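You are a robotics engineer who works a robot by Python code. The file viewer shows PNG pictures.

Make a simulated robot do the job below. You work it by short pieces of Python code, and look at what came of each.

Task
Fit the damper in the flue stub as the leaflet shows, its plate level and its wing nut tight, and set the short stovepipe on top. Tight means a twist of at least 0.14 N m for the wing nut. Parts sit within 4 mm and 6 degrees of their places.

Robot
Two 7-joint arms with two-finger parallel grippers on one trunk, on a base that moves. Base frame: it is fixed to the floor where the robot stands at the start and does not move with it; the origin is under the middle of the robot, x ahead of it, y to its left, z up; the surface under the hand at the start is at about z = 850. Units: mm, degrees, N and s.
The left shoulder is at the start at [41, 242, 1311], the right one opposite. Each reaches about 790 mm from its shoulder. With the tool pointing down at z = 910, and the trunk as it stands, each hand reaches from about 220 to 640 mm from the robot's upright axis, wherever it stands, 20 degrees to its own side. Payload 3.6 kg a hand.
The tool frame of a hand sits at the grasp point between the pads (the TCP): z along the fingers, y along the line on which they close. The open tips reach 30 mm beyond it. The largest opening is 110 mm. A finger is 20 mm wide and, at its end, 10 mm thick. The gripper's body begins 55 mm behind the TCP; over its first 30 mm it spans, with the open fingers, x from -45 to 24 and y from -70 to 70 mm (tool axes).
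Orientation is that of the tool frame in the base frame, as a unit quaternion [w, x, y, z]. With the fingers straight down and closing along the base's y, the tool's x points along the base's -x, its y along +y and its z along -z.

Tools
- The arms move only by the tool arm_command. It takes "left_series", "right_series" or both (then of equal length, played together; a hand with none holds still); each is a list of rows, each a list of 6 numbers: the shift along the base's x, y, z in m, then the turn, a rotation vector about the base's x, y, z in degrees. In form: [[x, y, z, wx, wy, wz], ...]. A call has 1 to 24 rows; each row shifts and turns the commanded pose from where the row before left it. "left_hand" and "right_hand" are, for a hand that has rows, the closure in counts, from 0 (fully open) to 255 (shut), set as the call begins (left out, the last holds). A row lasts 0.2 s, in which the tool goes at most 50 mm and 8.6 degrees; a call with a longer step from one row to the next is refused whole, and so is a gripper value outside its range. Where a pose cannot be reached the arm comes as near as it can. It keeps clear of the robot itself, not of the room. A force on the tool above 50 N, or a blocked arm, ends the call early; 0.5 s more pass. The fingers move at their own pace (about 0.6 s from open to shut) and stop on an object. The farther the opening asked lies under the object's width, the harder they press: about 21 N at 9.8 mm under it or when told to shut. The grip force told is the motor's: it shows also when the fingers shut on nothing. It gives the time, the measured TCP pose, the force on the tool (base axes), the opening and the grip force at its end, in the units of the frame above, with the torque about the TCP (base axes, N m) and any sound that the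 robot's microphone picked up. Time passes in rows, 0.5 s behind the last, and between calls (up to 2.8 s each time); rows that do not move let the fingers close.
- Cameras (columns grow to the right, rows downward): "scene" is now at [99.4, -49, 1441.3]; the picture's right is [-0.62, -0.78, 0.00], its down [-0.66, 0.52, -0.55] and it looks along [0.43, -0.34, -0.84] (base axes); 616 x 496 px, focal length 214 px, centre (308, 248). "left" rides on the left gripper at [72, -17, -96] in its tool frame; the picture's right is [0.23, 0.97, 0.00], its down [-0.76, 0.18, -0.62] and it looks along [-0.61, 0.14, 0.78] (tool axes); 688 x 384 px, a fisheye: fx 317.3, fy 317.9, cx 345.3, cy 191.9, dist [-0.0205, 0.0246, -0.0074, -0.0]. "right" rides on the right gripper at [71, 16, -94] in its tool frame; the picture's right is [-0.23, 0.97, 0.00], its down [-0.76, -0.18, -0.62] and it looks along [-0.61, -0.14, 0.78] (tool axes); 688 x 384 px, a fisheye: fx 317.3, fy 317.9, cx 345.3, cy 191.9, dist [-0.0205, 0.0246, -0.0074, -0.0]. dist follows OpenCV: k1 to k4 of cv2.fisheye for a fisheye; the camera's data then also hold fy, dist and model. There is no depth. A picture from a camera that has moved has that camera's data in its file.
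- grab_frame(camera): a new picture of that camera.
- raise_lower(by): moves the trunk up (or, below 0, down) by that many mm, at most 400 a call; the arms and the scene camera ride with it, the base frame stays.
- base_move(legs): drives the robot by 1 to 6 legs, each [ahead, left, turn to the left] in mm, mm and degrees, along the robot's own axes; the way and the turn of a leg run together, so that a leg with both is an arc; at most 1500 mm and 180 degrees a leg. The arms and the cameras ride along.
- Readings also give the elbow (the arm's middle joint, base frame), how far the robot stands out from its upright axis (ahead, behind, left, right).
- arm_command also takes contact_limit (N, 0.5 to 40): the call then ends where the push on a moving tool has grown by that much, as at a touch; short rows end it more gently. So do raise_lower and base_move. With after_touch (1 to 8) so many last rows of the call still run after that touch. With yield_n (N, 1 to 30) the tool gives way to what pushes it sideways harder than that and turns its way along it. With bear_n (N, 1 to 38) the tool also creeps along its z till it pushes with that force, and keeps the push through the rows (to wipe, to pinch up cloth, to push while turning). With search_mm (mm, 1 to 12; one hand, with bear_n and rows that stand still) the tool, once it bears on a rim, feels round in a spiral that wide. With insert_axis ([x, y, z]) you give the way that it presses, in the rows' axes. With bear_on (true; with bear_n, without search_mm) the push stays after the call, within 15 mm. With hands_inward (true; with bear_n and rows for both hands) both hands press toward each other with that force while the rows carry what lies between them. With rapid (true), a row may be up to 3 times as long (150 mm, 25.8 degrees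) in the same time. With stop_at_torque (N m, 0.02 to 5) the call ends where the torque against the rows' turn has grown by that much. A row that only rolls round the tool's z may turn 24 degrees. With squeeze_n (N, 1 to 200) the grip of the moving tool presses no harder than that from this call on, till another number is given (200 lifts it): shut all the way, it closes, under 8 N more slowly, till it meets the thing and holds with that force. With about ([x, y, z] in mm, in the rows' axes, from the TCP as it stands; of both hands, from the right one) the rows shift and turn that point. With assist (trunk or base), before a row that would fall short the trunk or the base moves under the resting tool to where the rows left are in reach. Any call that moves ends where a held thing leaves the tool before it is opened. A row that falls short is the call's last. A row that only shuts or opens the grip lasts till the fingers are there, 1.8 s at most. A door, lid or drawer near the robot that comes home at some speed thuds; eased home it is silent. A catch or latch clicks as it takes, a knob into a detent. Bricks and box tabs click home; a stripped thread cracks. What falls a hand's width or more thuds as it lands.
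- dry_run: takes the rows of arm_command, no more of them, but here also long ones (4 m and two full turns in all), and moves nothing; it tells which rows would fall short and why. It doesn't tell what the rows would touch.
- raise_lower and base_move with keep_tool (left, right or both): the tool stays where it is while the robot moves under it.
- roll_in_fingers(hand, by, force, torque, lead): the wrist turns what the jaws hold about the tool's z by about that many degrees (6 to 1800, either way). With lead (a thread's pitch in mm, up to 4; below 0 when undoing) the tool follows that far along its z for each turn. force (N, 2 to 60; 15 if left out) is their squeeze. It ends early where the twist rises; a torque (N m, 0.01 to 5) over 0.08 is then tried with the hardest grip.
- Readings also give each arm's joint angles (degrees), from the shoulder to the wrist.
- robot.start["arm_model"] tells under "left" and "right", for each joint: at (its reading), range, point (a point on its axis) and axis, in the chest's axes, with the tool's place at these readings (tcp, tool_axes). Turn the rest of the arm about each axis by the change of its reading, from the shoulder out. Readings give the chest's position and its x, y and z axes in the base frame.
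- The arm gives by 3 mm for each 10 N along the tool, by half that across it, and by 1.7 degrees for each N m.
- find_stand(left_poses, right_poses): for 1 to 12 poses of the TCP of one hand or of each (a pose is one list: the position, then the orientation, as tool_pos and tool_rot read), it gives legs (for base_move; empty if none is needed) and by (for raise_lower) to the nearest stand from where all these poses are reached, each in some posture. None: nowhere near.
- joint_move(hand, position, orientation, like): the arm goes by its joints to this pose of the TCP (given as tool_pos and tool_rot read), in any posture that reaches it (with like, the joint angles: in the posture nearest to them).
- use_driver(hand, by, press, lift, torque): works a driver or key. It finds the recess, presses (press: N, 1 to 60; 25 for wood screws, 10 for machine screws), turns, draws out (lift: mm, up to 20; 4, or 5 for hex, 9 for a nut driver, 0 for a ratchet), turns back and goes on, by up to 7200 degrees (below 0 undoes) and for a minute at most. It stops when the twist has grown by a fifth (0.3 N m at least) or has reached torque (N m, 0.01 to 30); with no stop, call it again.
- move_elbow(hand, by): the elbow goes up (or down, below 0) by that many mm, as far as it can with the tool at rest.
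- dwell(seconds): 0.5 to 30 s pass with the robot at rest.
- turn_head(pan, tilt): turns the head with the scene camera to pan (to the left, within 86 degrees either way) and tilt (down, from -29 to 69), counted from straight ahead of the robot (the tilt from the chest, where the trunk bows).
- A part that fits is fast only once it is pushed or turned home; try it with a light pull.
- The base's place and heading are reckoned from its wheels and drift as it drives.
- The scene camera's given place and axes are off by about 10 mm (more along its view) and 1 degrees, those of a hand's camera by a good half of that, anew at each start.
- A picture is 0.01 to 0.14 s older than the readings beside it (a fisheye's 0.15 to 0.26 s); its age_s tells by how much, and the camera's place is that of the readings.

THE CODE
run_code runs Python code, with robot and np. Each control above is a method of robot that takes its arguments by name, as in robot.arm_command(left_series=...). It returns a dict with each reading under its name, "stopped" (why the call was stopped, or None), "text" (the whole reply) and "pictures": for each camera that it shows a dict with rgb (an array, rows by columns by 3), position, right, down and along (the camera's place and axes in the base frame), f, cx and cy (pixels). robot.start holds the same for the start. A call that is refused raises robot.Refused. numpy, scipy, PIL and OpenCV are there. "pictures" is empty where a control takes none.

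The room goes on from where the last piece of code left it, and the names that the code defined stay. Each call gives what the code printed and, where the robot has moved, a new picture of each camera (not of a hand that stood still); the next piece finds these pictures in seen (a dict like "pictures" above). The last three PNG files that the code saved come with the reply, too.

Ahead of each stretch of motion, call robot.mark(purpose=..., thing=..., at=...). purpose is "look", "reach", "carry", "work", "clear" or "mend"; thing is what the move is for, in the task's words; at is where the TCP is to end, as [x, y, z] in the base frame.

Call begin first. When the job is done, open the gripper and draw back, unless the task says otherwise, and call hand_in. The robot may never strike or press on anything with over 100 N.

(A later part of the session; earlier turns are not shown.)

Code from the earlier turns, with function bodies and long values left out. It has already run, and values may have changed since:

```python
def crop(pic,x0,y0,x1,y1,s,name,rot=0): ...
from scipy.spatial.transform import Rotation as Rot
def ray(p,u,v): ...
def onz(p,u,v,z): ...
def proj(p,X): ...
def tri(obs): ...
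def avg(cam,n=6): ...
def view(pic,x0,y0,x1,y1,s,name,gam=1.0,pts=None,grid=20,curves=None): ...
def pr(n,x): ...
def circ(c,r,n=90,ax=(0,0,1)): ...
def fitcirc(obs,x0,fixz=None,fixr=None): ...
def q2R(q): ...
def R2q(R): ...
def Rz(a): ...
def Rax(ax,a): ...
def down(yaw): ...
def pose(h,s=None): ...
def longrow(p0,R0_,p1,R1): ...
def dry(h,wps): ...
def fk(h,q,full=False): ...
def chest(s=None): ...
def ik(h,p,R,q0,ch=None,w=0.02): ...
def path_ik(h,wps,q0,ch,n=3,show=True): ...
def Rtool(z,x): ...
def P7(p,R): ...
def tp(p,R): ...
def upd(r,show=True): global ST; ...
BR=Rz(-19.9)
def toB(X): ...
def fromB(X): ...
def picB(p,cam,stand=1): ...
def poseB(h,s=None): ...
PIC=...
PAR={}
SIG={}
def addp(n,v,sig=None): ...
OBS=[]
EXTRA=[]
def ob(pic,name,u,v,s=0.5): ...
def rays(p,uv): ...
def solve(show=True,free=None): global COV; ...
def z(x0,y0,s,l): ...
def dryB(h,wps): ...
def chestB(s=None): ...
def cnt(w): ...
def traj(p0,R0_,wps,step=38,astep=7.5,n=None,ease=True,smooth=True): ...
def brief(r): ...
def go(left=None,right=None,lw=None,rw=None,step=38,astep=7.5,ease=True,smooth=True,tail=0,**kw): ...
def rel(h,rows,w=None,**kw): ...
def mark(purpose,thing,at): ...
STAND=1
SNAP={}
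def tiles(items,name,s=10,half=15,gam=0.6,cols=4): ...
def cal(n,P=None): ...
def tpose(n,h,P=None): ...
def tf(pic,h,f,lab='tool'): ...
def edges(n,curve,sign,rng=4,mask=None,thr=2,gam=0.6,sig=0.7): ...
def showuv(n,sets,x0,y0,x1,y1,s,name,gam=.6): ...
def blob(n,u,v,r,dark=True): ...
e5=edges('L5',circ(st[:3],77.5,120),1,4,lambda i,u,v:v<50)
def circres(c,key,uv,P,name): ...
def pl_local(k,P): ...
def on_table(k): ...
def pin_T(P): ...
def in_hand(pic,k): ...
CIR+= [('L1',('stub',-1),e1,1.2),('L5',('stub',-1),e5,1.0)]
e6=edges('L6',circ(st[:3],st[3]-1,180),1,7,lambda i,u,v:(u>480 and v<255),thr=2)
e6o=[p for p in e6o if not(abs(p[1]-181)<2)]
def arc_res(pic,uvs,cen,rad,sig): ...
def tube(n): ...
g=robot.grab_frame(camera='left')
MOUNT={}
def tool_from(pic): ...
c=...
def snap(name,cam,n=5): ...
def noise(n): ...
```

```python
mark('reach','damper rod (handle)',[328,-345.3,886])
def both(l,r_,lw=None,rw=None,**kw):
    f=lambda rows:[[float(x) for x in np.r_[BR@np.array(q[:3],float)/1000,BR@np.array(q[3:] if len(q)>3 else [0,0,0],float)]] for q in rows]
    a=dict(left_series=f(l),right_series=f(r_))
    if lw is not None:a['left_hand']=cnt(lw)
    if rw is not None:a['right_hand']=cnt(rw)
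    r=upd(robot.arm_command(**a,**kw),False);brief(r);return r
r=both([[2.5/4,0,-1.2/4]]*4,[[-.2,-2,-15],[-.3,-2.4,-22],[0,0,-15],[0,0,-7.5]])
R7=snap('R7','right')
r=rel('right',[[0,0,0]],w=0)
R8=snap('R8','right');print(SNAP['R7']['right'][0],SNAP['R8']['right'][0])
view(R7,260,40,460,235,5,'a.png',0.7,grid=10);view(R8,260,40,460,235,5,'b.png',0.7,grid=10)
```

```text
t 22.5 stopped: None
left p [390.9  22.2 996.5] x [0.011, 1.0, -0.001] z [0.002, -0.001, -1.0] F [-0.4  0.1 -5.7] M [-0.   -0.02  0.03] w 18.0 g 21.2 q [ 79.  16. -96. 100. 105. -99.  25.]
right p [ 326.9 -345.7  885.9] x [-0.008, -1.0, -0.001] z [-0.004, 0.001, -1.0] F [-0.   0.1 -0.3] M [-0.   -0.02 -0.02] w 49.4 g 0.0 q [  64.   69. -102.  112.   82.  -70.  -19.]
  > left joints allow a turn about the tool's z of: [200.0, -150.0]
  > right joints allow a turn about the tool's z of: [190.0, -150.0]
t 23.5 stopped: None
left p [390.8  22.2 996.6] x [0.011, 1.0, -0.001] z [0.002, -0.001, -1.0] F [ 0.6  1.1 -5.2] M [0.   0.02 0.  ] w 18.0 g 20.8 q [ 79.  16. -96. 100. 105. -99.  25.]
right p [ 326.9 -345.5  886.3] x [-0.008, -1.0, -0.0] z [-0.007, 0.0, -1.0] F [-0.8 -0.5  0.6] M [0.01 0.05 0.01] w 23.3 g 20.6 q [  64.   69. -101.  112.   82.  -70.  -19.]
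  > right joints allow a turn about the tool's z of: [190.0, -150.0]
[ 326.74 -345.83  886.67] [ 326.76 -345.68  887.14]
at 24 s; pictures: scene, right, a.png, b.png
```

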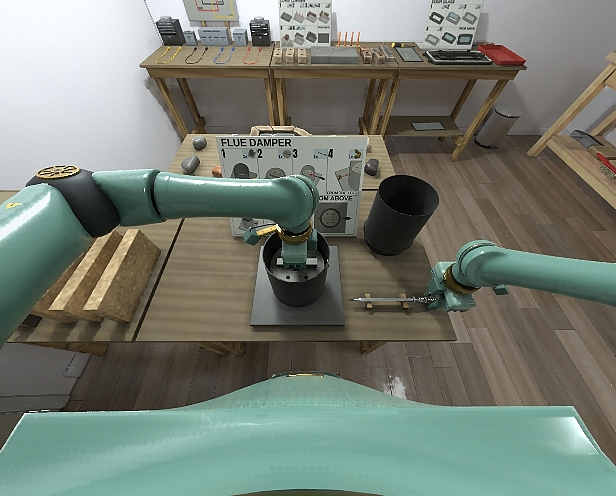

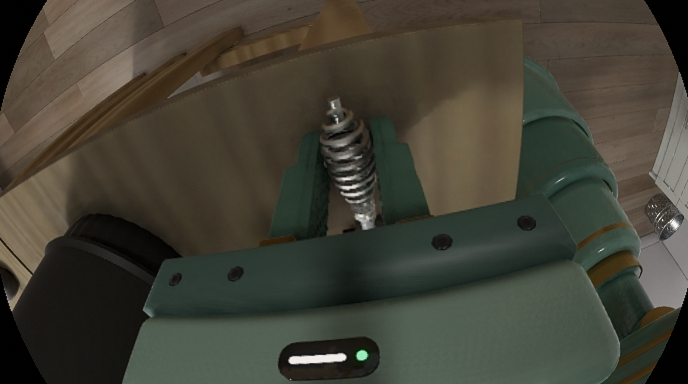

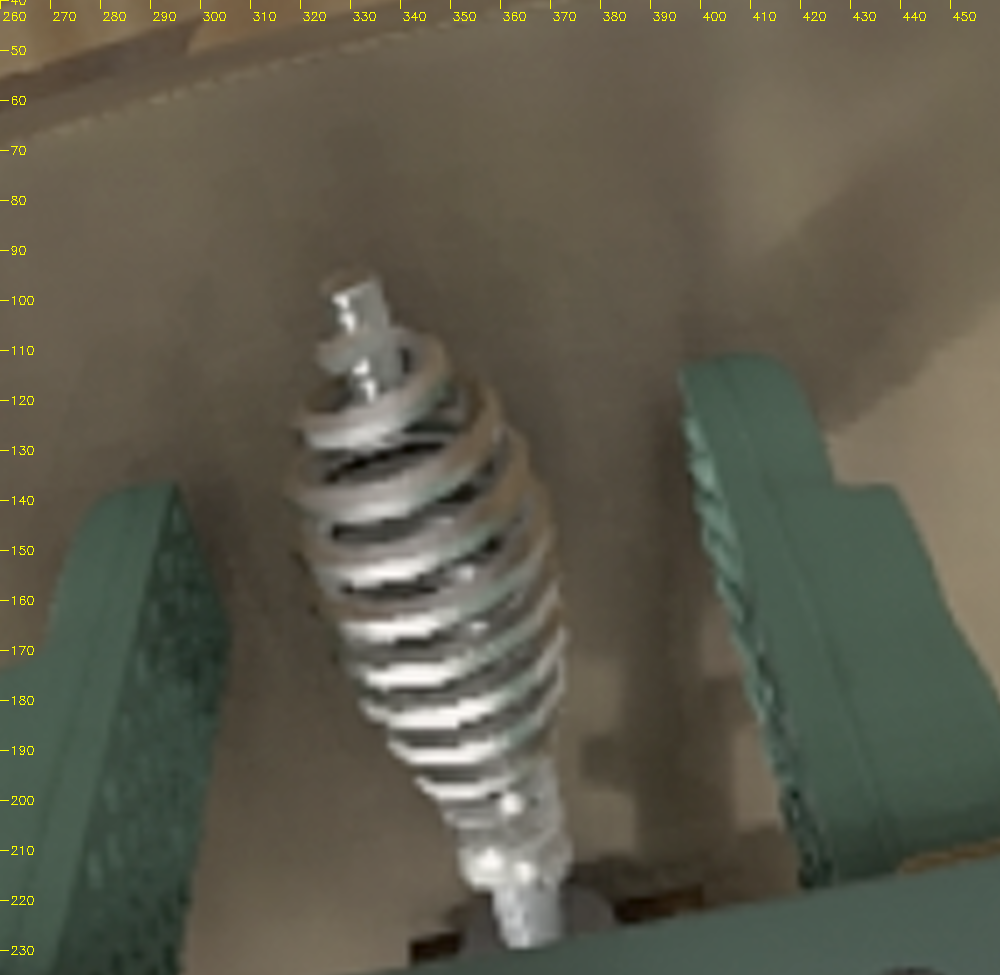

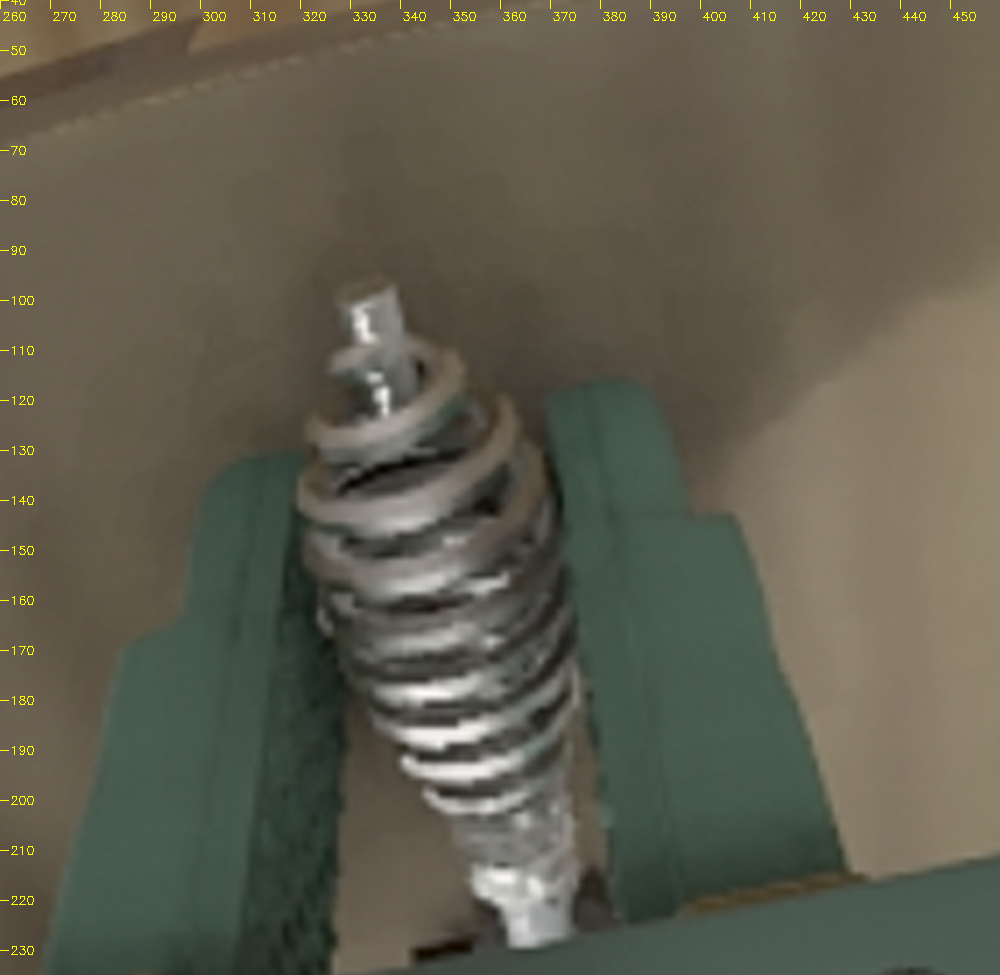

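```python
S8=snap('S8','scene')
mark('carry','damper rod to the stub\'s right hole',[390,-300,985])
r=rel('right',[[0,0,5],[0,0,12],[2,0,16],[4,1,12]])
R9=snap('R9','right');S9=snap('S9','scene')
view(R9,260,40,460,235,5,'a.png',0.7,grid=10)
view(S8,335,275,455,320,10,'b.png',0.8,grid=10);view(S9,335,275,455,320,10,'c.png',0.8,grid=10)
```

```text
t 24.7 stopped: None
left p [390.9  22.3 996.5] x [0.011, 1.0, -0.001] z [0.002, -0.001, -1.0] F [ 0.4  1.  -5.4] M [ 0.   -0.01 -0.03] w 18.0 g 20.7 q [ 79.  16. -96. 100. 105. -99.  25.]
right p [ 334.  -343.1  931.3] x [-0.008, -1.0, -0.0] z [-0.007, 0.0, -1.0] F [ 0.8 -0.1  0.4] M [-0.06 -0.02  0.02] w 23.1 g 20.2 q [ 69.  72. -99. 117.  89. -77. -17.]
  > right joints allow a turn about the tool's z of: [190.0, -150.0]
at 25 s; pictures: scene, right, a.png, b.png, c.png
```

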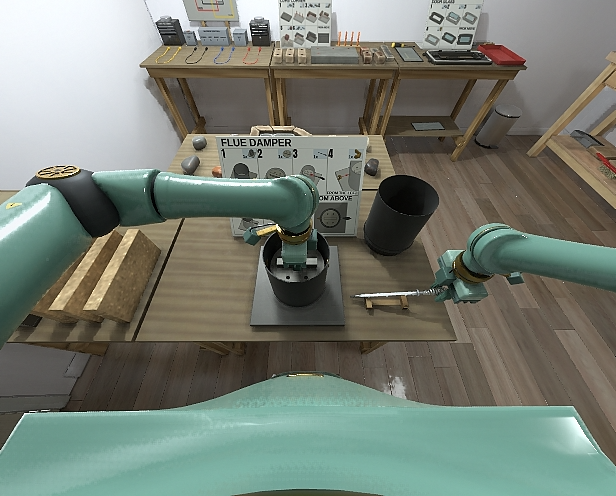

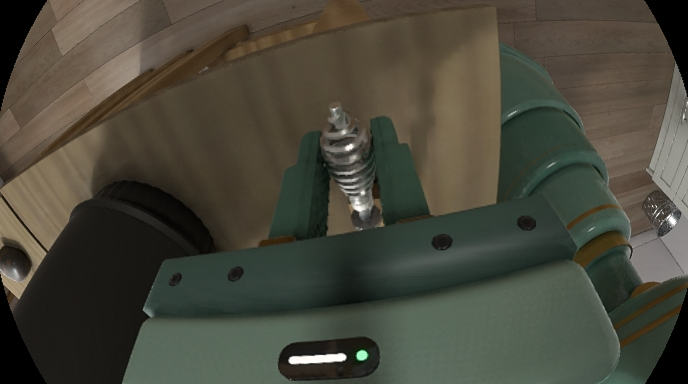

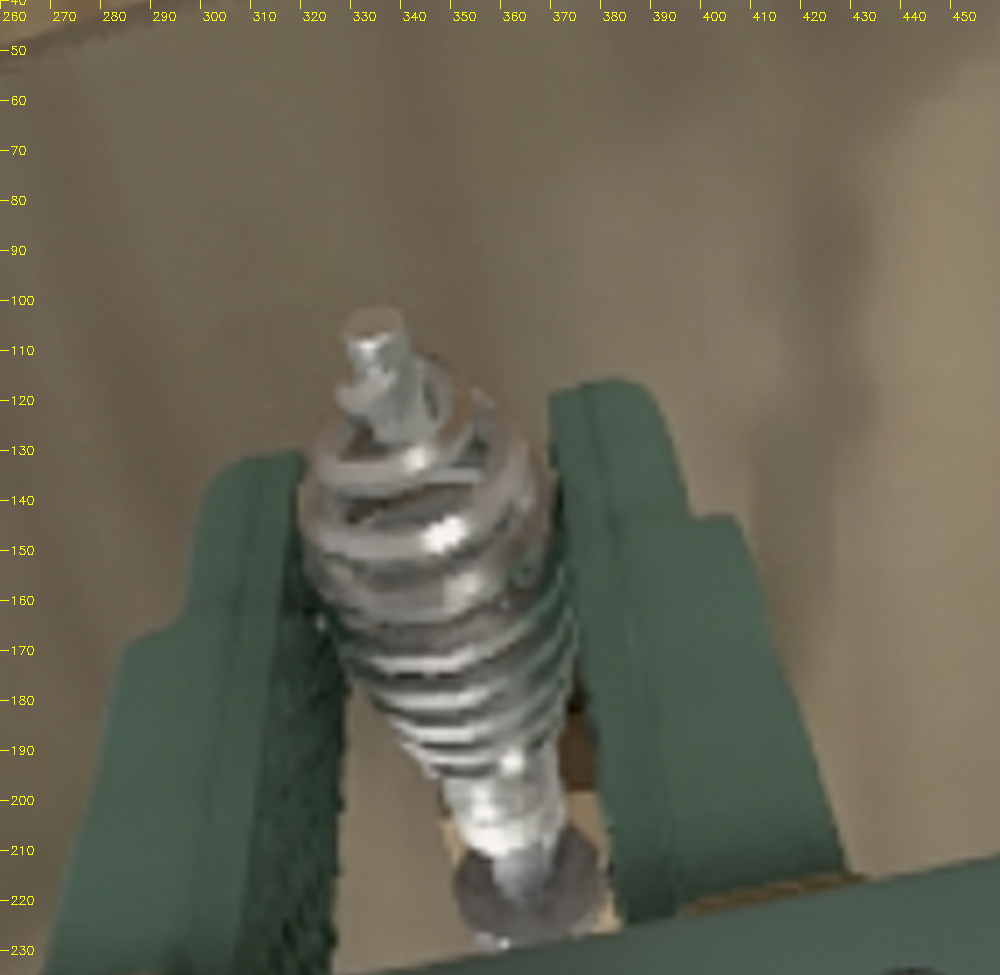

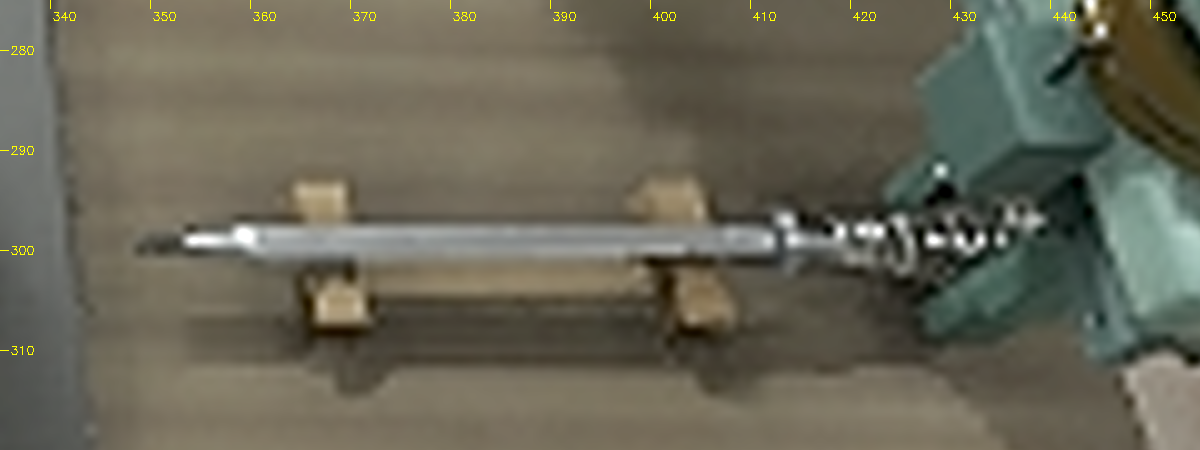

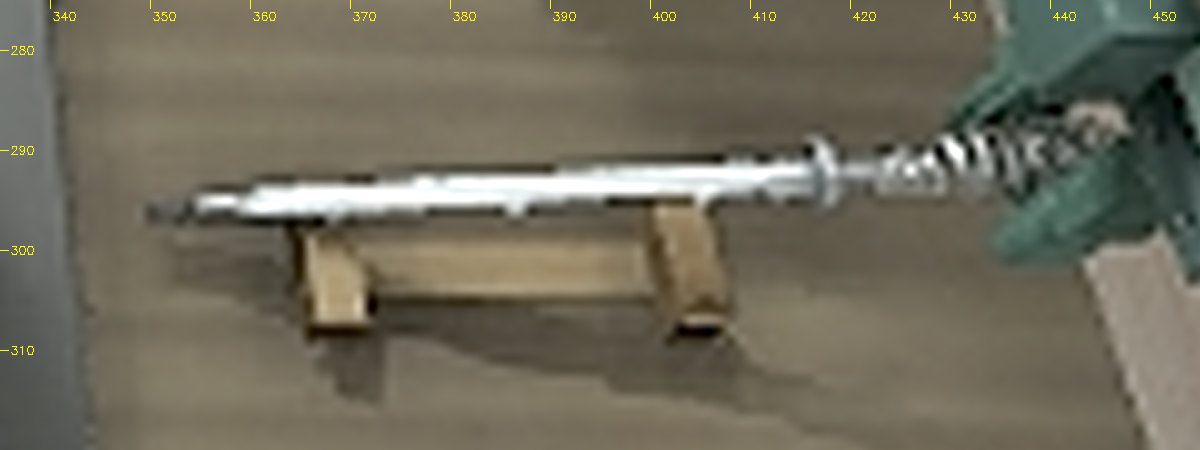

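```python
mark('mend','damper rod (lay back, grip at the square shank)',[328,-255,894])
r=rel('right',[[-4,-1,-14],[-2,0,-16],[0,0,-10],[0,0,-5.3]])
r=rel('right',[[0,0,0],[0,3,14],[0.3,28,10],[0.3,36,0],[0.2,21,-3]],w=40)
R10=snap('R10','right');S10=snap('S10','scene');print(SNAP['R10']['right'][0])
view(R10,260,0,460,235,4.5,'a.png',0.7,grid=10,pts=[PAR['rcol'],PAR['rend']])
view(S10,335,275,455,320,10,'b.png',0.8,grid=10)
```

```text
t 25.9 stopped: None
left p [390.9  22.3 996.6] x [0.011, 1.0, 0.001] z [0.003, 0.0, -1.0] F [-0.2 -0.2 -6.2] M [ 0.02 -0.02  0.02] w 18.0 g 21.3 q [ 79.  16. -96. 100. 105. -99.  25.]
right p [ 327.6 -344.7  885.7] x [-0.01, -1.0, -0.005] z [-0.007, 0.005, -1.0] F [ 0.1 -0.4 -0.3] M [ 0.07  0.01 -0.02] w 22.9 g 20.4 q [  63.   69. -100.  112.   82.  -70.  -19.]
  > right joints allow a turn about the tool's z of: [190.0, -150.0]
t 27.6 stopped: None
left p [390.8  22.1 996.7] x [0.011, 1.0, -0.001] z [0.002, -0.001, -1.0] F [-0.8 -0.3 -4.9] M [-0.02 -0.04  0.02] w 18.0 g 21.2 q [ 79.  16. -96. 100. 105. -99.  25.]
right p [ 329.8 -257.3  907.2] x [-0.011, -1.0, -0.004] z [0.001, 0.004, -1.0] F [ 1.   0.4 -0.2] M [-0.01 -0.01 -0.01] w 39.9 g 0.1 q [  67.   58. -102.  118.   82.  -80.    1.]
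  > right joints allow a turn about the tool's z of: [170.0, -170.0]
[ 328.38 -256.82  907.47]
at 28 s; pictures: scene, right, a.png, b.png
```

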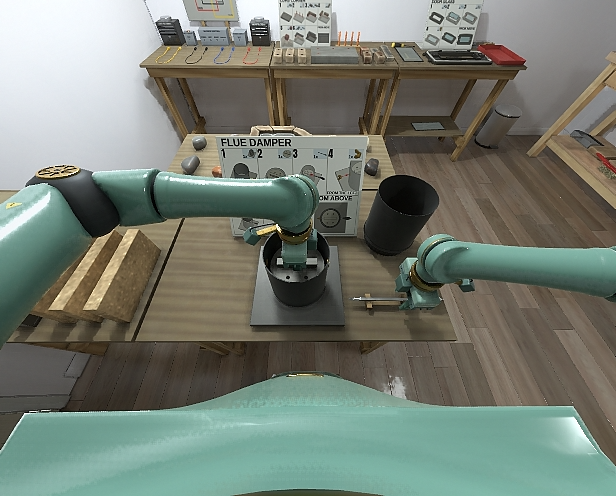

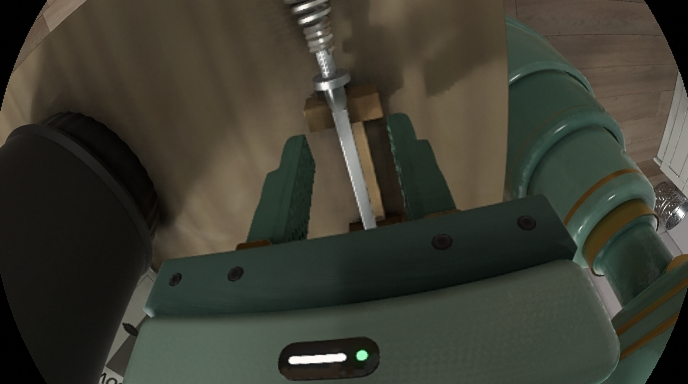

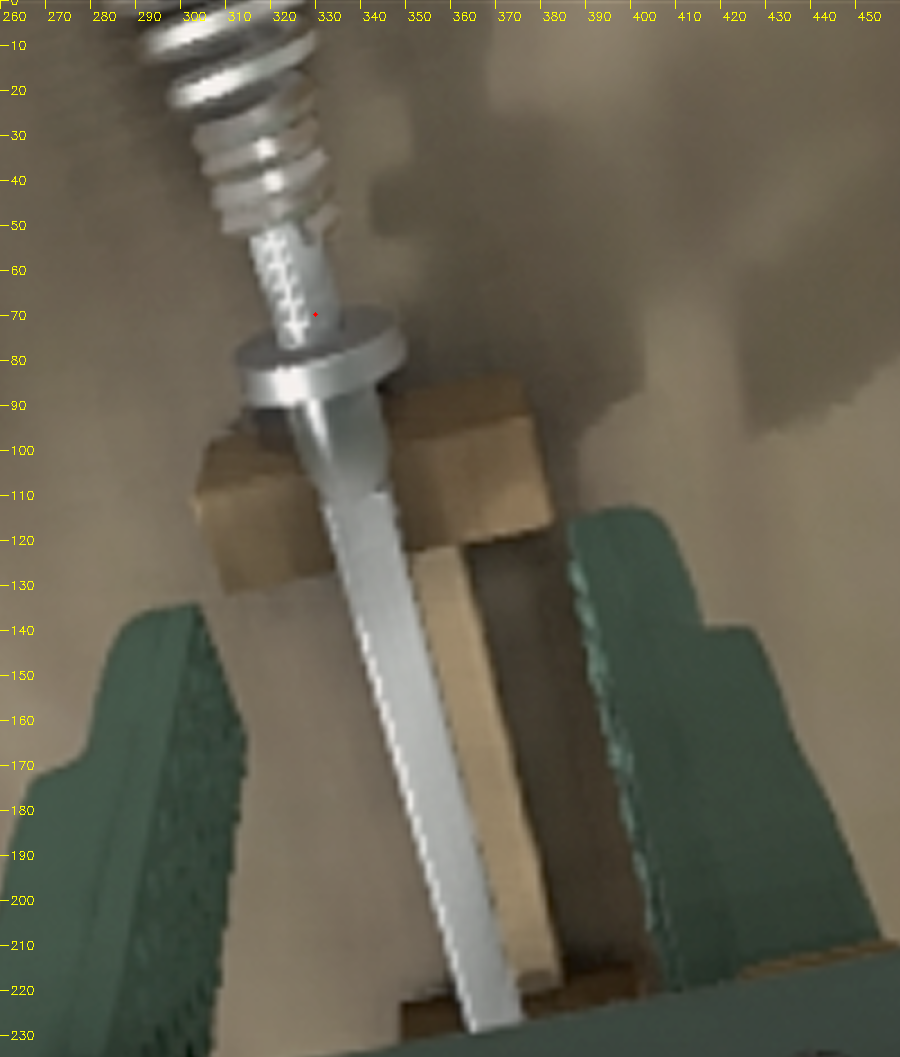

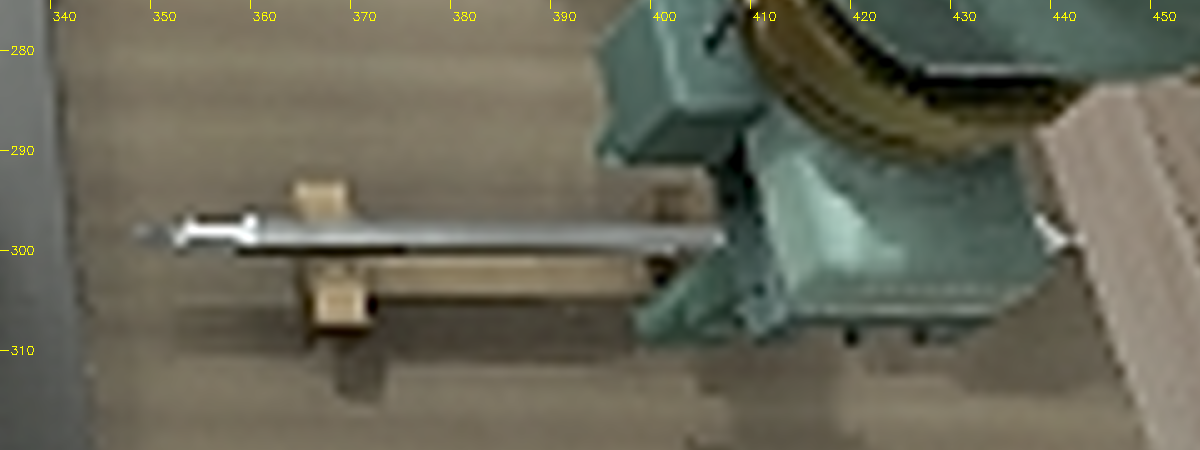

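```python
c=cal('R10')
for n,a,zz in[('top a',(339,110),876),('top b',(370,228),876),('edgeL',(331.5,112),876),('edgeR',(346,109),876),('block left edge',(310,131.5),868),('block left edge',(382.5,116.5),868),('block right edge',(377,92),868),('collar',(331,79),872),('collarL',(312.5,83),872),('collarR',(349.5,75),872),('bar',(372,170),856),('left block',(375,226),868)]: print(n,onz(c,*a,zz))
print(tpose('R10','right'),onz(cal('S10'),348.3,298.2,872))
```

```text
top a [ 329.26 -274.3   876.  ]
top b [ 331.05 -193.01  876.  ]
edgeL [ 333.01 -274.2   876.  ]
edgeR [ 325.9  -273.97  876.  ]
block left edge [ 348.23 -262.86  868.  ]
block left edge [ 309.62 -261.95  868.  ]
block right edge [ 309.62 -275.87  868.  ]
collar [ 329.22 -289.23  872.  ]
collarL [ 338.19 -289.62  872.  ]
collarR [ 320.35 -288.99  872.  ]
bar [ 322.58 -221.96  856.  ]
left block [ 328.61 -185.89  868.  ]
(array([ 328.38, -256.82,  907.47]), array([[-0.01, -1.  ,  0.  ],
       [-1.  ,  0.01,  0.  ],
       [-0.  , -0.  , -1.  ]])) [ 333.29 -116.74  872.  ]
at 28 s; pictures: none, as the robot has not moved
```

```python
r=rel('right',[[1.2,6.8,-4,0,0,-0.6],[0,0,-9]])
r=rel('right',[[0,0,0]],w=0)
R11=snap('R11','right')
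mark('carry','damper rod to the stub\'s right hole',[389,-205,993])
r=rel('right',[[0,0,6],[1,0,16],[4,1,20],[8,3,14]])
R12=snap('R12','right');S12=snap('S12','scene');print(SNAP['R11']['right'][0],SNAP['R12']['right'][0])
view(R11,260,0,460,235,4,'a.png',0.7,grid=10);view(R12,260,0,460,235,4,'b.png',0.7,grid=10)
view(S12,315,245,455,320,9,'c.png',0.8,grid=10)
```

```text
t 28.4 stopped: None
left p [390.8  22.2 996.6] x [0.011, 1.0, -0.001] z [0.002, -0.001, -1.0] F [ 0.2  0.3 -6. ] M [-0.04  0.01 -0.05] w 18.0 g 21.0 q [ 79.  16. -96. 100. 105. -99.  25.]
right p [ 329.1 -250.   893.3] x [-0.018, -1.0, -0.004] z [0.001, 0.004, -1.0] F [-0.5 -0.7  0.3] M [ 0.   -0.01 -0.03] w 39.9 g 0.1 q [  65.   56. -102.  116.   80.  -79.    2.]
  > right joints allow a turn about the tool's z of: [170.0, -170.0]
t 28.9 stopped: None
left p [390.9  22.3 996.6] x [0.011, 1.0, -0.001] z [0.002, -0.001, -1.0] F [-1.   0.5 -5.1] M [-0.02 -0.01  0.03] w 18.0 g 21.3 q [ 79.  16. -96. 100. 105. -99.  25.]
right p [ 329.6 -250.1  893.7] x [-0.017, -1.0, -0.004] z [0.001, 0.004, -1.0] F [-1.   0.7  0. ] M [ 0.05 -0.01  0.02] w 6.6 g 20.5 q [  66.   56. -102.  116.   81.  -79.    2.]
  > right joints allow a turn about the tool's z of: [170.0, -170.0]
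t 30.1 stopped: None
left p [390.9  22.4 996.5] x [0.011, 1.0, -0.001] z [0.002, -0.001, -1.0] F [-0.3 -0.9 -5.2] M [-0.02 -0.01  0.01] w 18.0 g 21.0 q [ 79.  16. -96. 100. 105. -99.  25.]
right p [ 342.7 -246.3  950.3] x [-0.018, -1.0, -0.001] z [-0.002, 0.001, -1.0] F [-0.3  0.4 -1.7] M [-0.06  0.02 -0.02] w 6.6 g 20.6 q [  73.   58. -100.  121.   91.  -86.    4.]
  > right joints allow a turn about the tool's z of: [160.0, -170.0]
[ 330.14 -250.56  893.76] [ 342.15 -247.52  950.3 ]
at 30 s; pictures: scene, right, a.png, b.png, c.png
```

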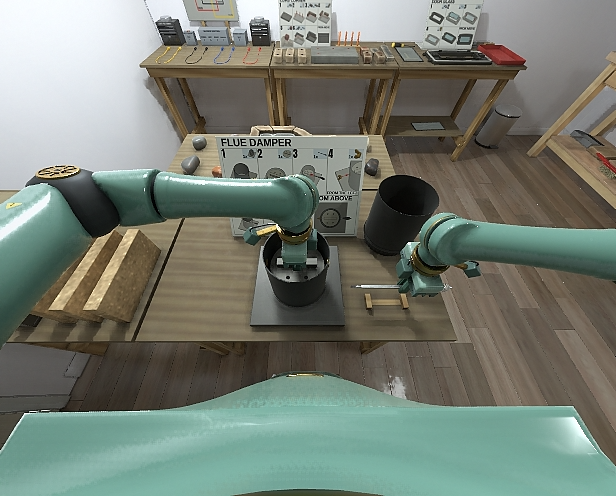

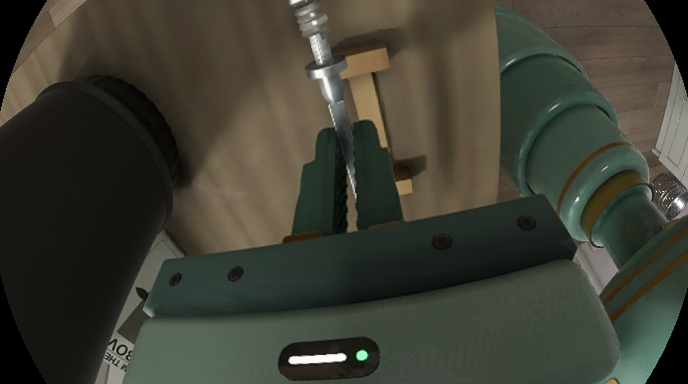

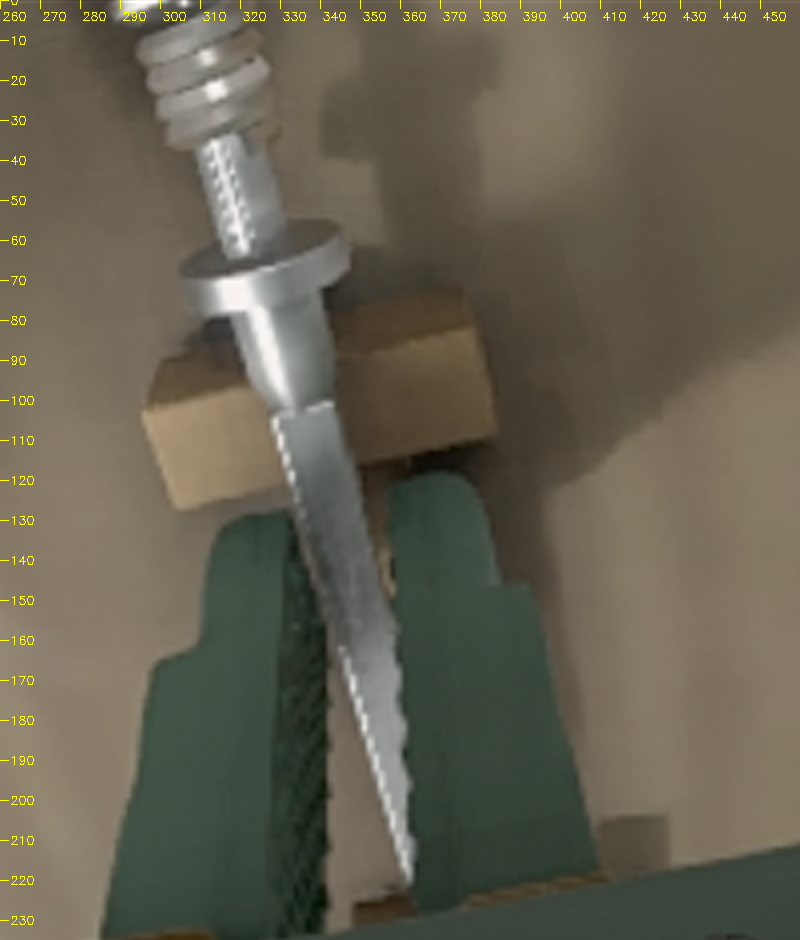

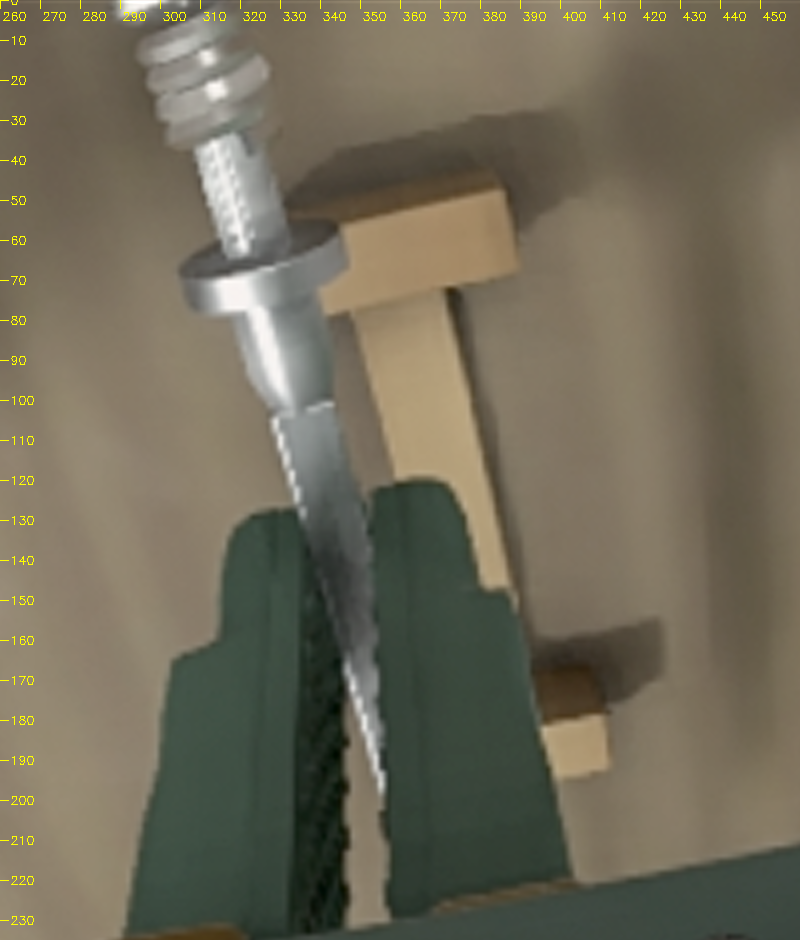

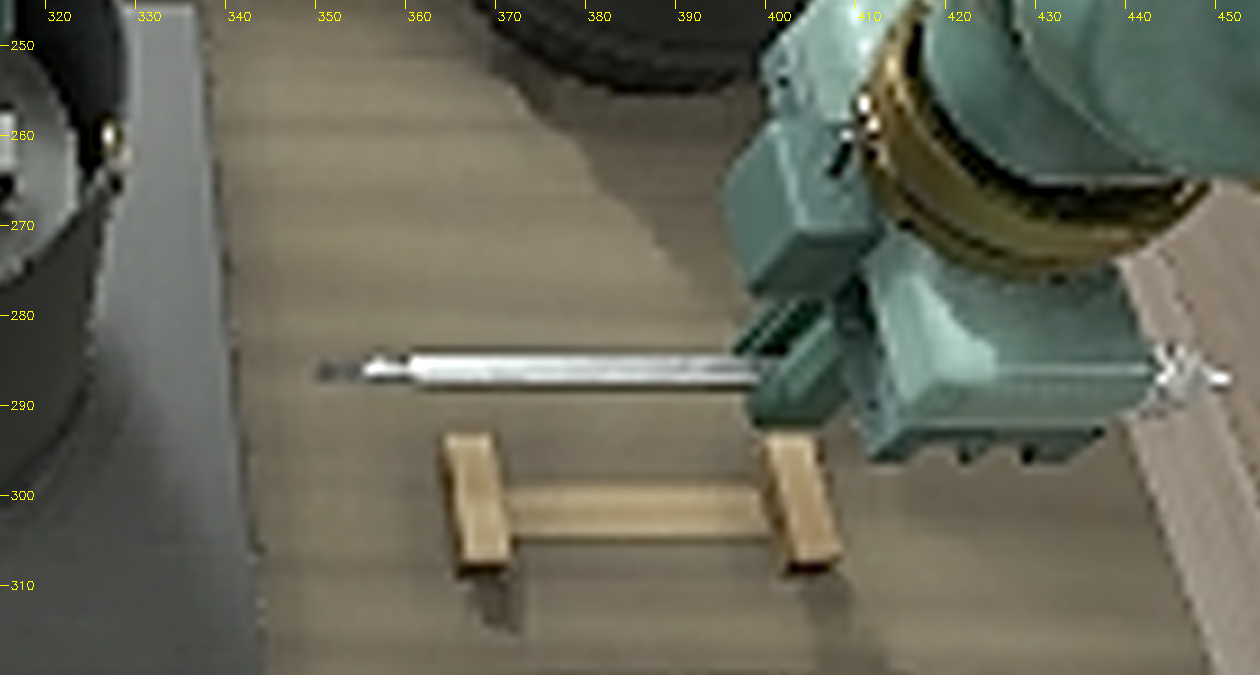

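```python
def now(h):
    p=picB(robot.grab_frame(camera=h)['pictures'][h],h,STAND);a,R=tool_from(p);b,R2_=poseB(h)
    return 0.6*a+0.4*b,R
def goto(h,wps,w=None,step=30,astep=7.5,ease=True,smooth=True,tail=0,start=None,**kw):
    rows=traj(*(start or now(h)),wps,step,astep,None,ease,smooth)+[[0.]*6]*tail
    a={h+'_series':rows}
    if w is not None:a[h+'_hand']=cnt(w)
    r=upd(robot.arm_command(**a,**kw),False);brief(r);return r
p11,R11_=SNAP['R11']['right']
RTIP=R11_.T@(np.array([p11[0]+134*0.018,p11[1]+134,872.0])-p11);print(RTIP)
Rrod=Rz(0.68)@R11_;print(Rrod)
tgt=np.array([390.1,-67,970.6])-Rrod@RTIP;print(tgt)
r=goto('right',[([375,-222,985],Rrod),(tgt,Rrod)],step=22)
R13=snap('R13','right');S13=snap('S13','scene');L13=snap('L13','left')
p,R=SNAP['R13']['right'];tip=p+R@RTIP;print(p,R,tip,SNAP['L13']['left'][0])
view(S13,295,235,405,290,12,'a.png',0.7,grid=10,pts=[tip,PAR['gRo'],PAR['gRi'],p+R@(RTIP+[28,0,0]),p+R@(RTIP+[100,0,0])])
view(L13,290,225,360,265,16,'b.png',0.5,curves=[circ(PAR['gRi'],12,40,(0,1,0))],grid=10)
```

```text
[-133.88    0.09   22.59]
[[-0.01 -1.    0.  ]
 [-1.    0.01  0.01]
 [-0.01 -0.   -1.  ]]
[ 389.28 -201.02  992.36]
t 31.5 stopped: None
left p [390.9  22.3 996.6] x [0.011, 1.0, -0.001] z [0.002, -0.001, -1.0] F [-0.3  0.4 -5.8] M [-0.02 -0.02  0.03] w 18.0 g 21.2 q [ 79.  16. -96. 100. 105. -99.  25.]
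right p [ 391.  -198.9  992.1] x [-0.01, -1.0, -0.004] z [-0.002, 0.004, -1.0] F [-0.3 -0.  -0.9] M [-0.01 -0.01  0.01] w 6.6 g 20.7 q [ 80.  48. -98. 114. 102. -93.   7.]
  > right joints allow a turn about the tool's z of: [170.0, -180.0]
[ 391.07 -199.5   992.8 ] [[-0.01 -1.    0.  ]
 [-1.    0.01  0.  ]
 [-0.   -0.   -1.  ]] [392.39 -65.53 970.76] [391.    23.29 995.61]
at 32 s; pictures: scene, right, a.png, b.png
```

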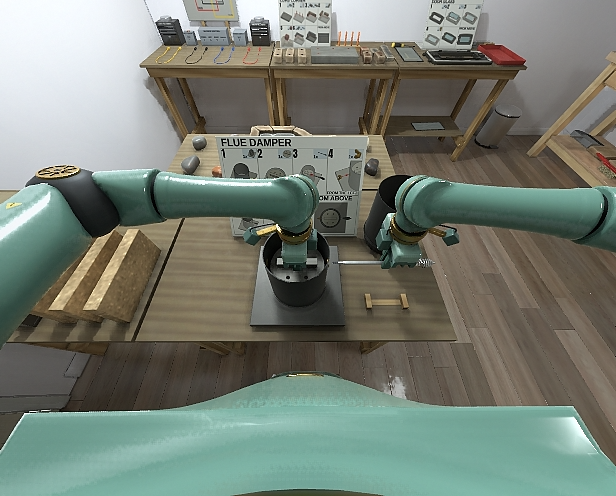

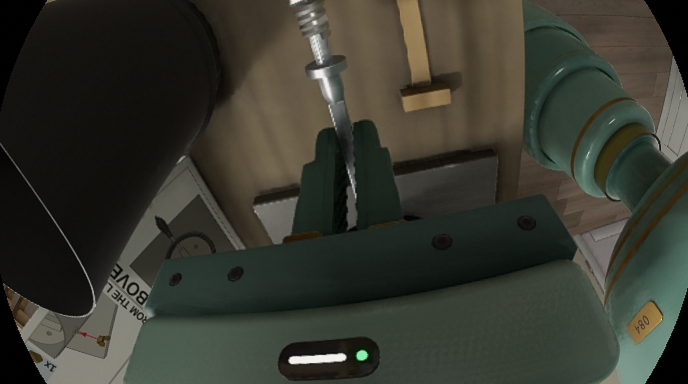

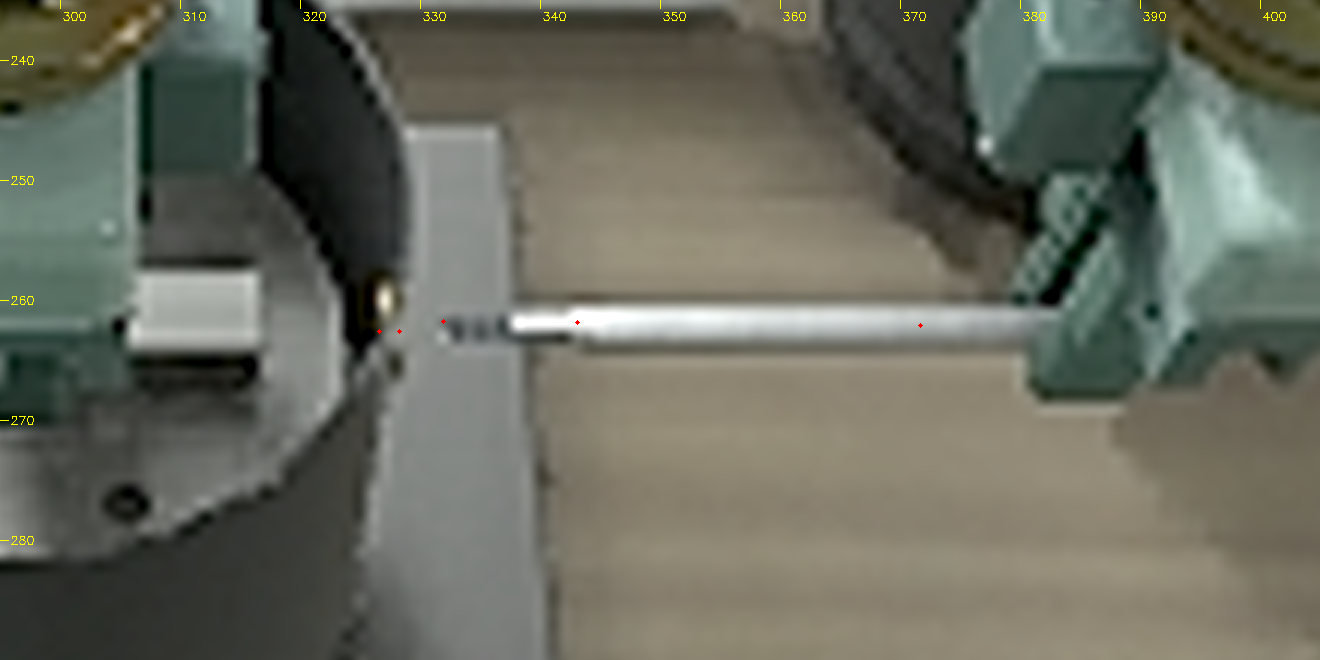

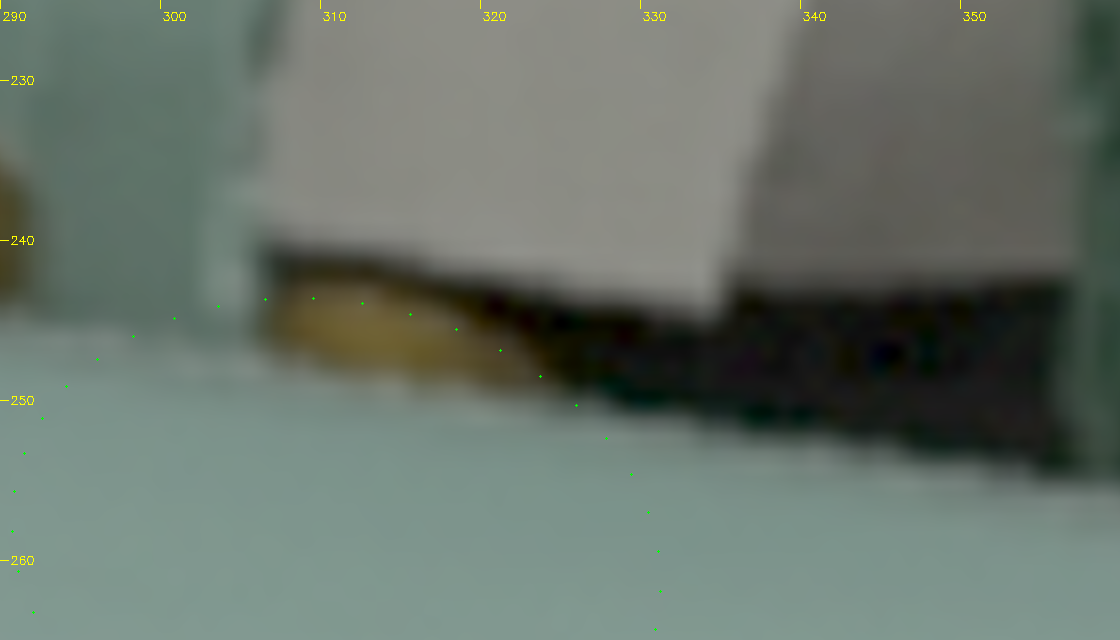

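```python
mark('work','damper rod through the bush and the plate\'s tube',[390,-106,992.5])
r=rel('right',[[-1.6,4,0]]+[[0.04,5,0]]*18,contact_limit=4)
R14=snap('R14','right');S14=snap('S14','scene');L14=snap('L14','left')
p,R=SNAP['R14']['right'];tip=p+R@RTIP;print(p,tip,SNAP['L14']['left'][0])
view(S14,255,205,405,300,9,'a.png',0.7,grid=10,pts=[tip,PAR['gRo'],PAR['gRi']])
```

```text
t 35.8 stopped: None
left p [391.1  23.7 994.5] x [0.011, 1.0, 0.003] z [-0.0, 0.003, -1.0] F [-0.5  1.1 -7.6] M [ 0.11  0.05 -0.03] w 18.0 g 20.6 q [ 79.  16. -96. 100. 105. -99.  25.]
right p [ 388.3 -105.8  992.1] x [-0.008, -1.0, -0.002] z [0.001, 0.002, -1.0] F [ 1.5 -0.1  1.1] M [ 0.11 -0.04 -0.07] w 6.6 g 21.0 q [ 81.  32. -99. 110. 103. -95.  19.]
  > right joints allow a turn about the tool's z of: [160.0, -190.0]
[ 388.27 -107.11  992.18] [389.17  26.8  969.79] [390.99  24.17 994.15]
at 36 s; pictures: scene, right, a.png
```

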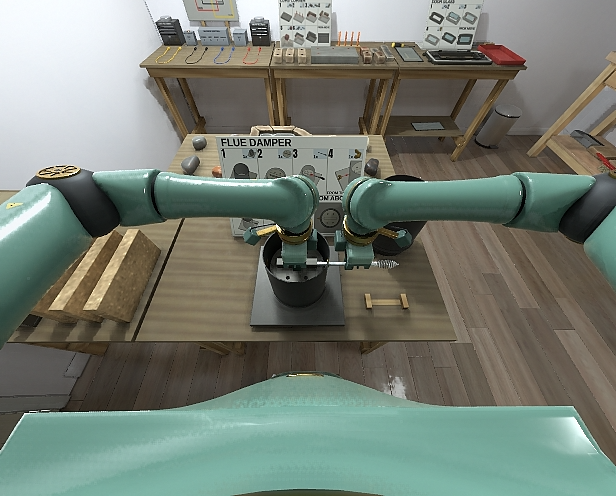

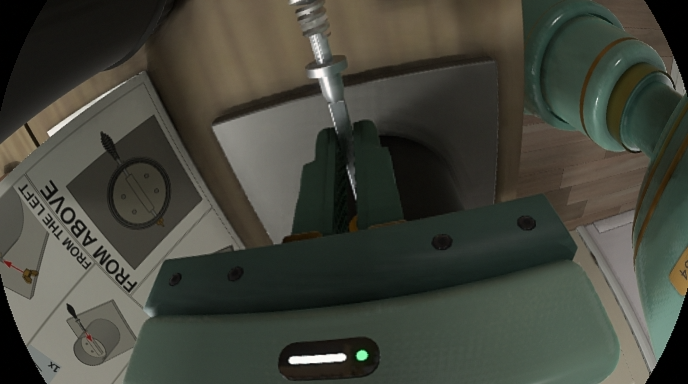

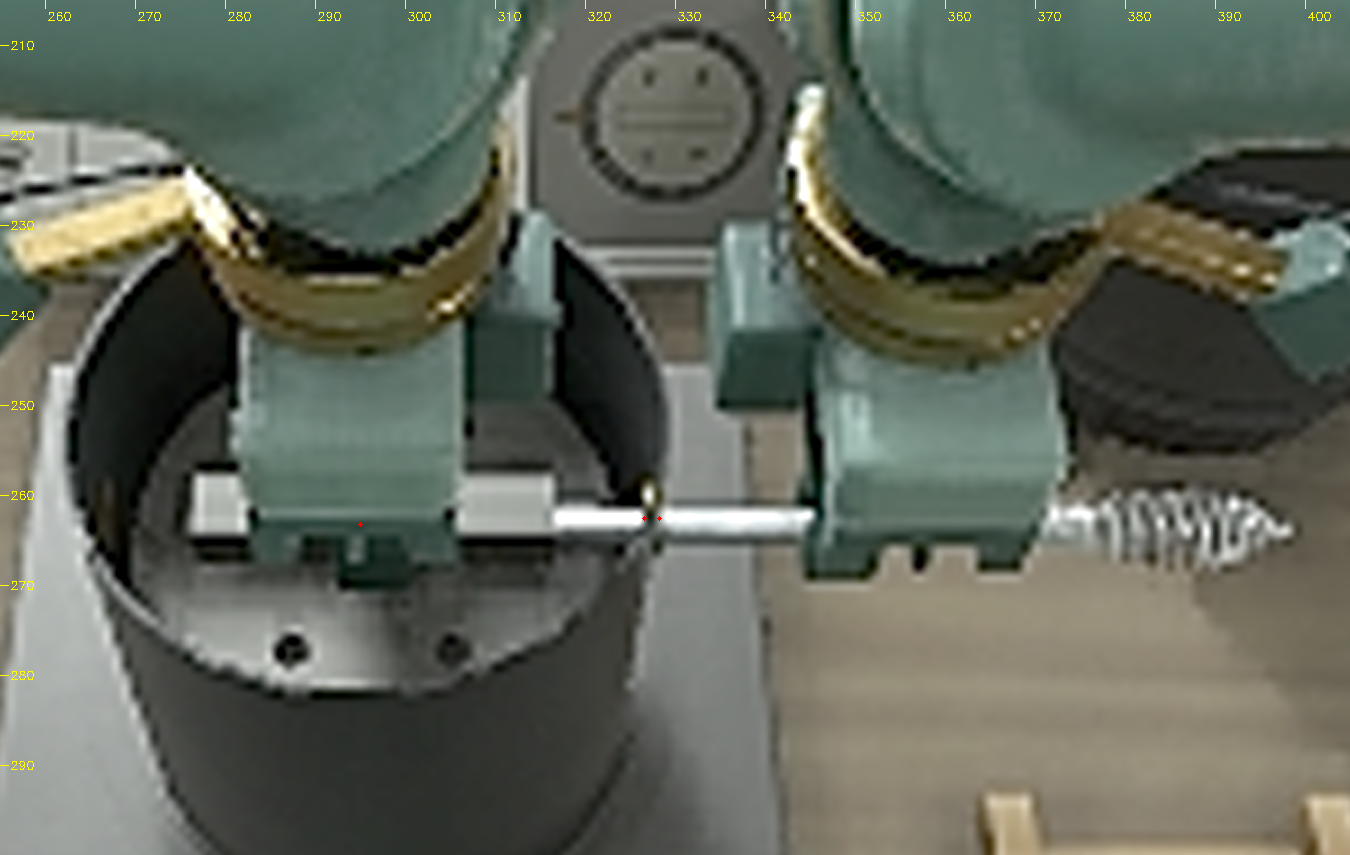

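```python
r=rel('left',[[-0.3,0,-2.0],[0,0,0],[0,0,0]])
```

```text
t 36.5 stopped: None
left p [389.7  23.5 993.9] x [0.013, 1.0, -0.001] z [0.002, -0.001, -1.0] F [-1.1  0.1 -5.6] M [ 0.02 -0.02 -0.03] w 18.0 g 21.0 q [ 79.  16. -96. 100. 105. -99.  25.]
right p [ 388.1 -105.5  992. ] x [-0.005, -1.0, 0.0] z [0.0, 0.0, -1.0] F [ 0.1 -0.7  0.8] M [ 0.03 -0.02 -0.09] w 6.6 g 20.8 q [ 81.  32. -99. 110. 103. -95.  19.]
  > left joints allow a turn about the tool's z of: [200.0, -150.0]
at 37 s; pictures: scene
```

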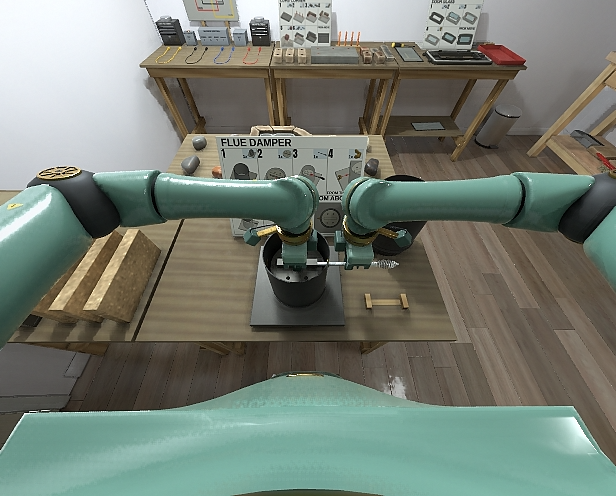

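```python
mark('reach','damper rod handle',[389,-197,984.5])
r=rel('right',[[0,0,0],[0.3,-12,0],[0.3,-32,-2],[0,-32,-4],[0,-14.5,-1.5]],w=42)
R15=snap('R15','right');L15=snap('L15','left');print(tpose('R15','right')[0],tpose('L15','left')[0])
ax=lambda y:[390.16+(y+52)*0.0045,y,970.6]
view(R15,260,40,460,235,5,'a.png',0.7,grid=10,pts=[ax(y) for y in(-228,-197,-160,-146)])
view(L15,270,0,420,265,4,'b.png',0.6,grid=10)
```

```text
t 38.2 stopped: None
left p [389.6  23.5 994. ] x [0.013, 1.0, -0.001] z [0.002, -0.001, -1.0] F [-0.3 -0.2 -5.4] M [-0.    0.01  0.01] w 18.0 g 20.8 q [ 79.  16. -96. 100. 105. -99.  25.]
right p [ 388.9 -195.1  984.3] x [-0.005, -1.0, -0.003] z [-0.0, 0.003, -1.0] F [ 0.5 -0.1  0.6] M [-0.03  0.02 -0.02] w 41.4 g 0.0 q [ 79.  47. -98. 114. 100. -92.   7.]
  > right joints allow a turn about the tool's z of: [170.0, -180.0]
[ 388.35 -197.37  983.11] [391.84  22.14 994.48]
at 38 s; pictures: scene, right, a.png, b.png
```

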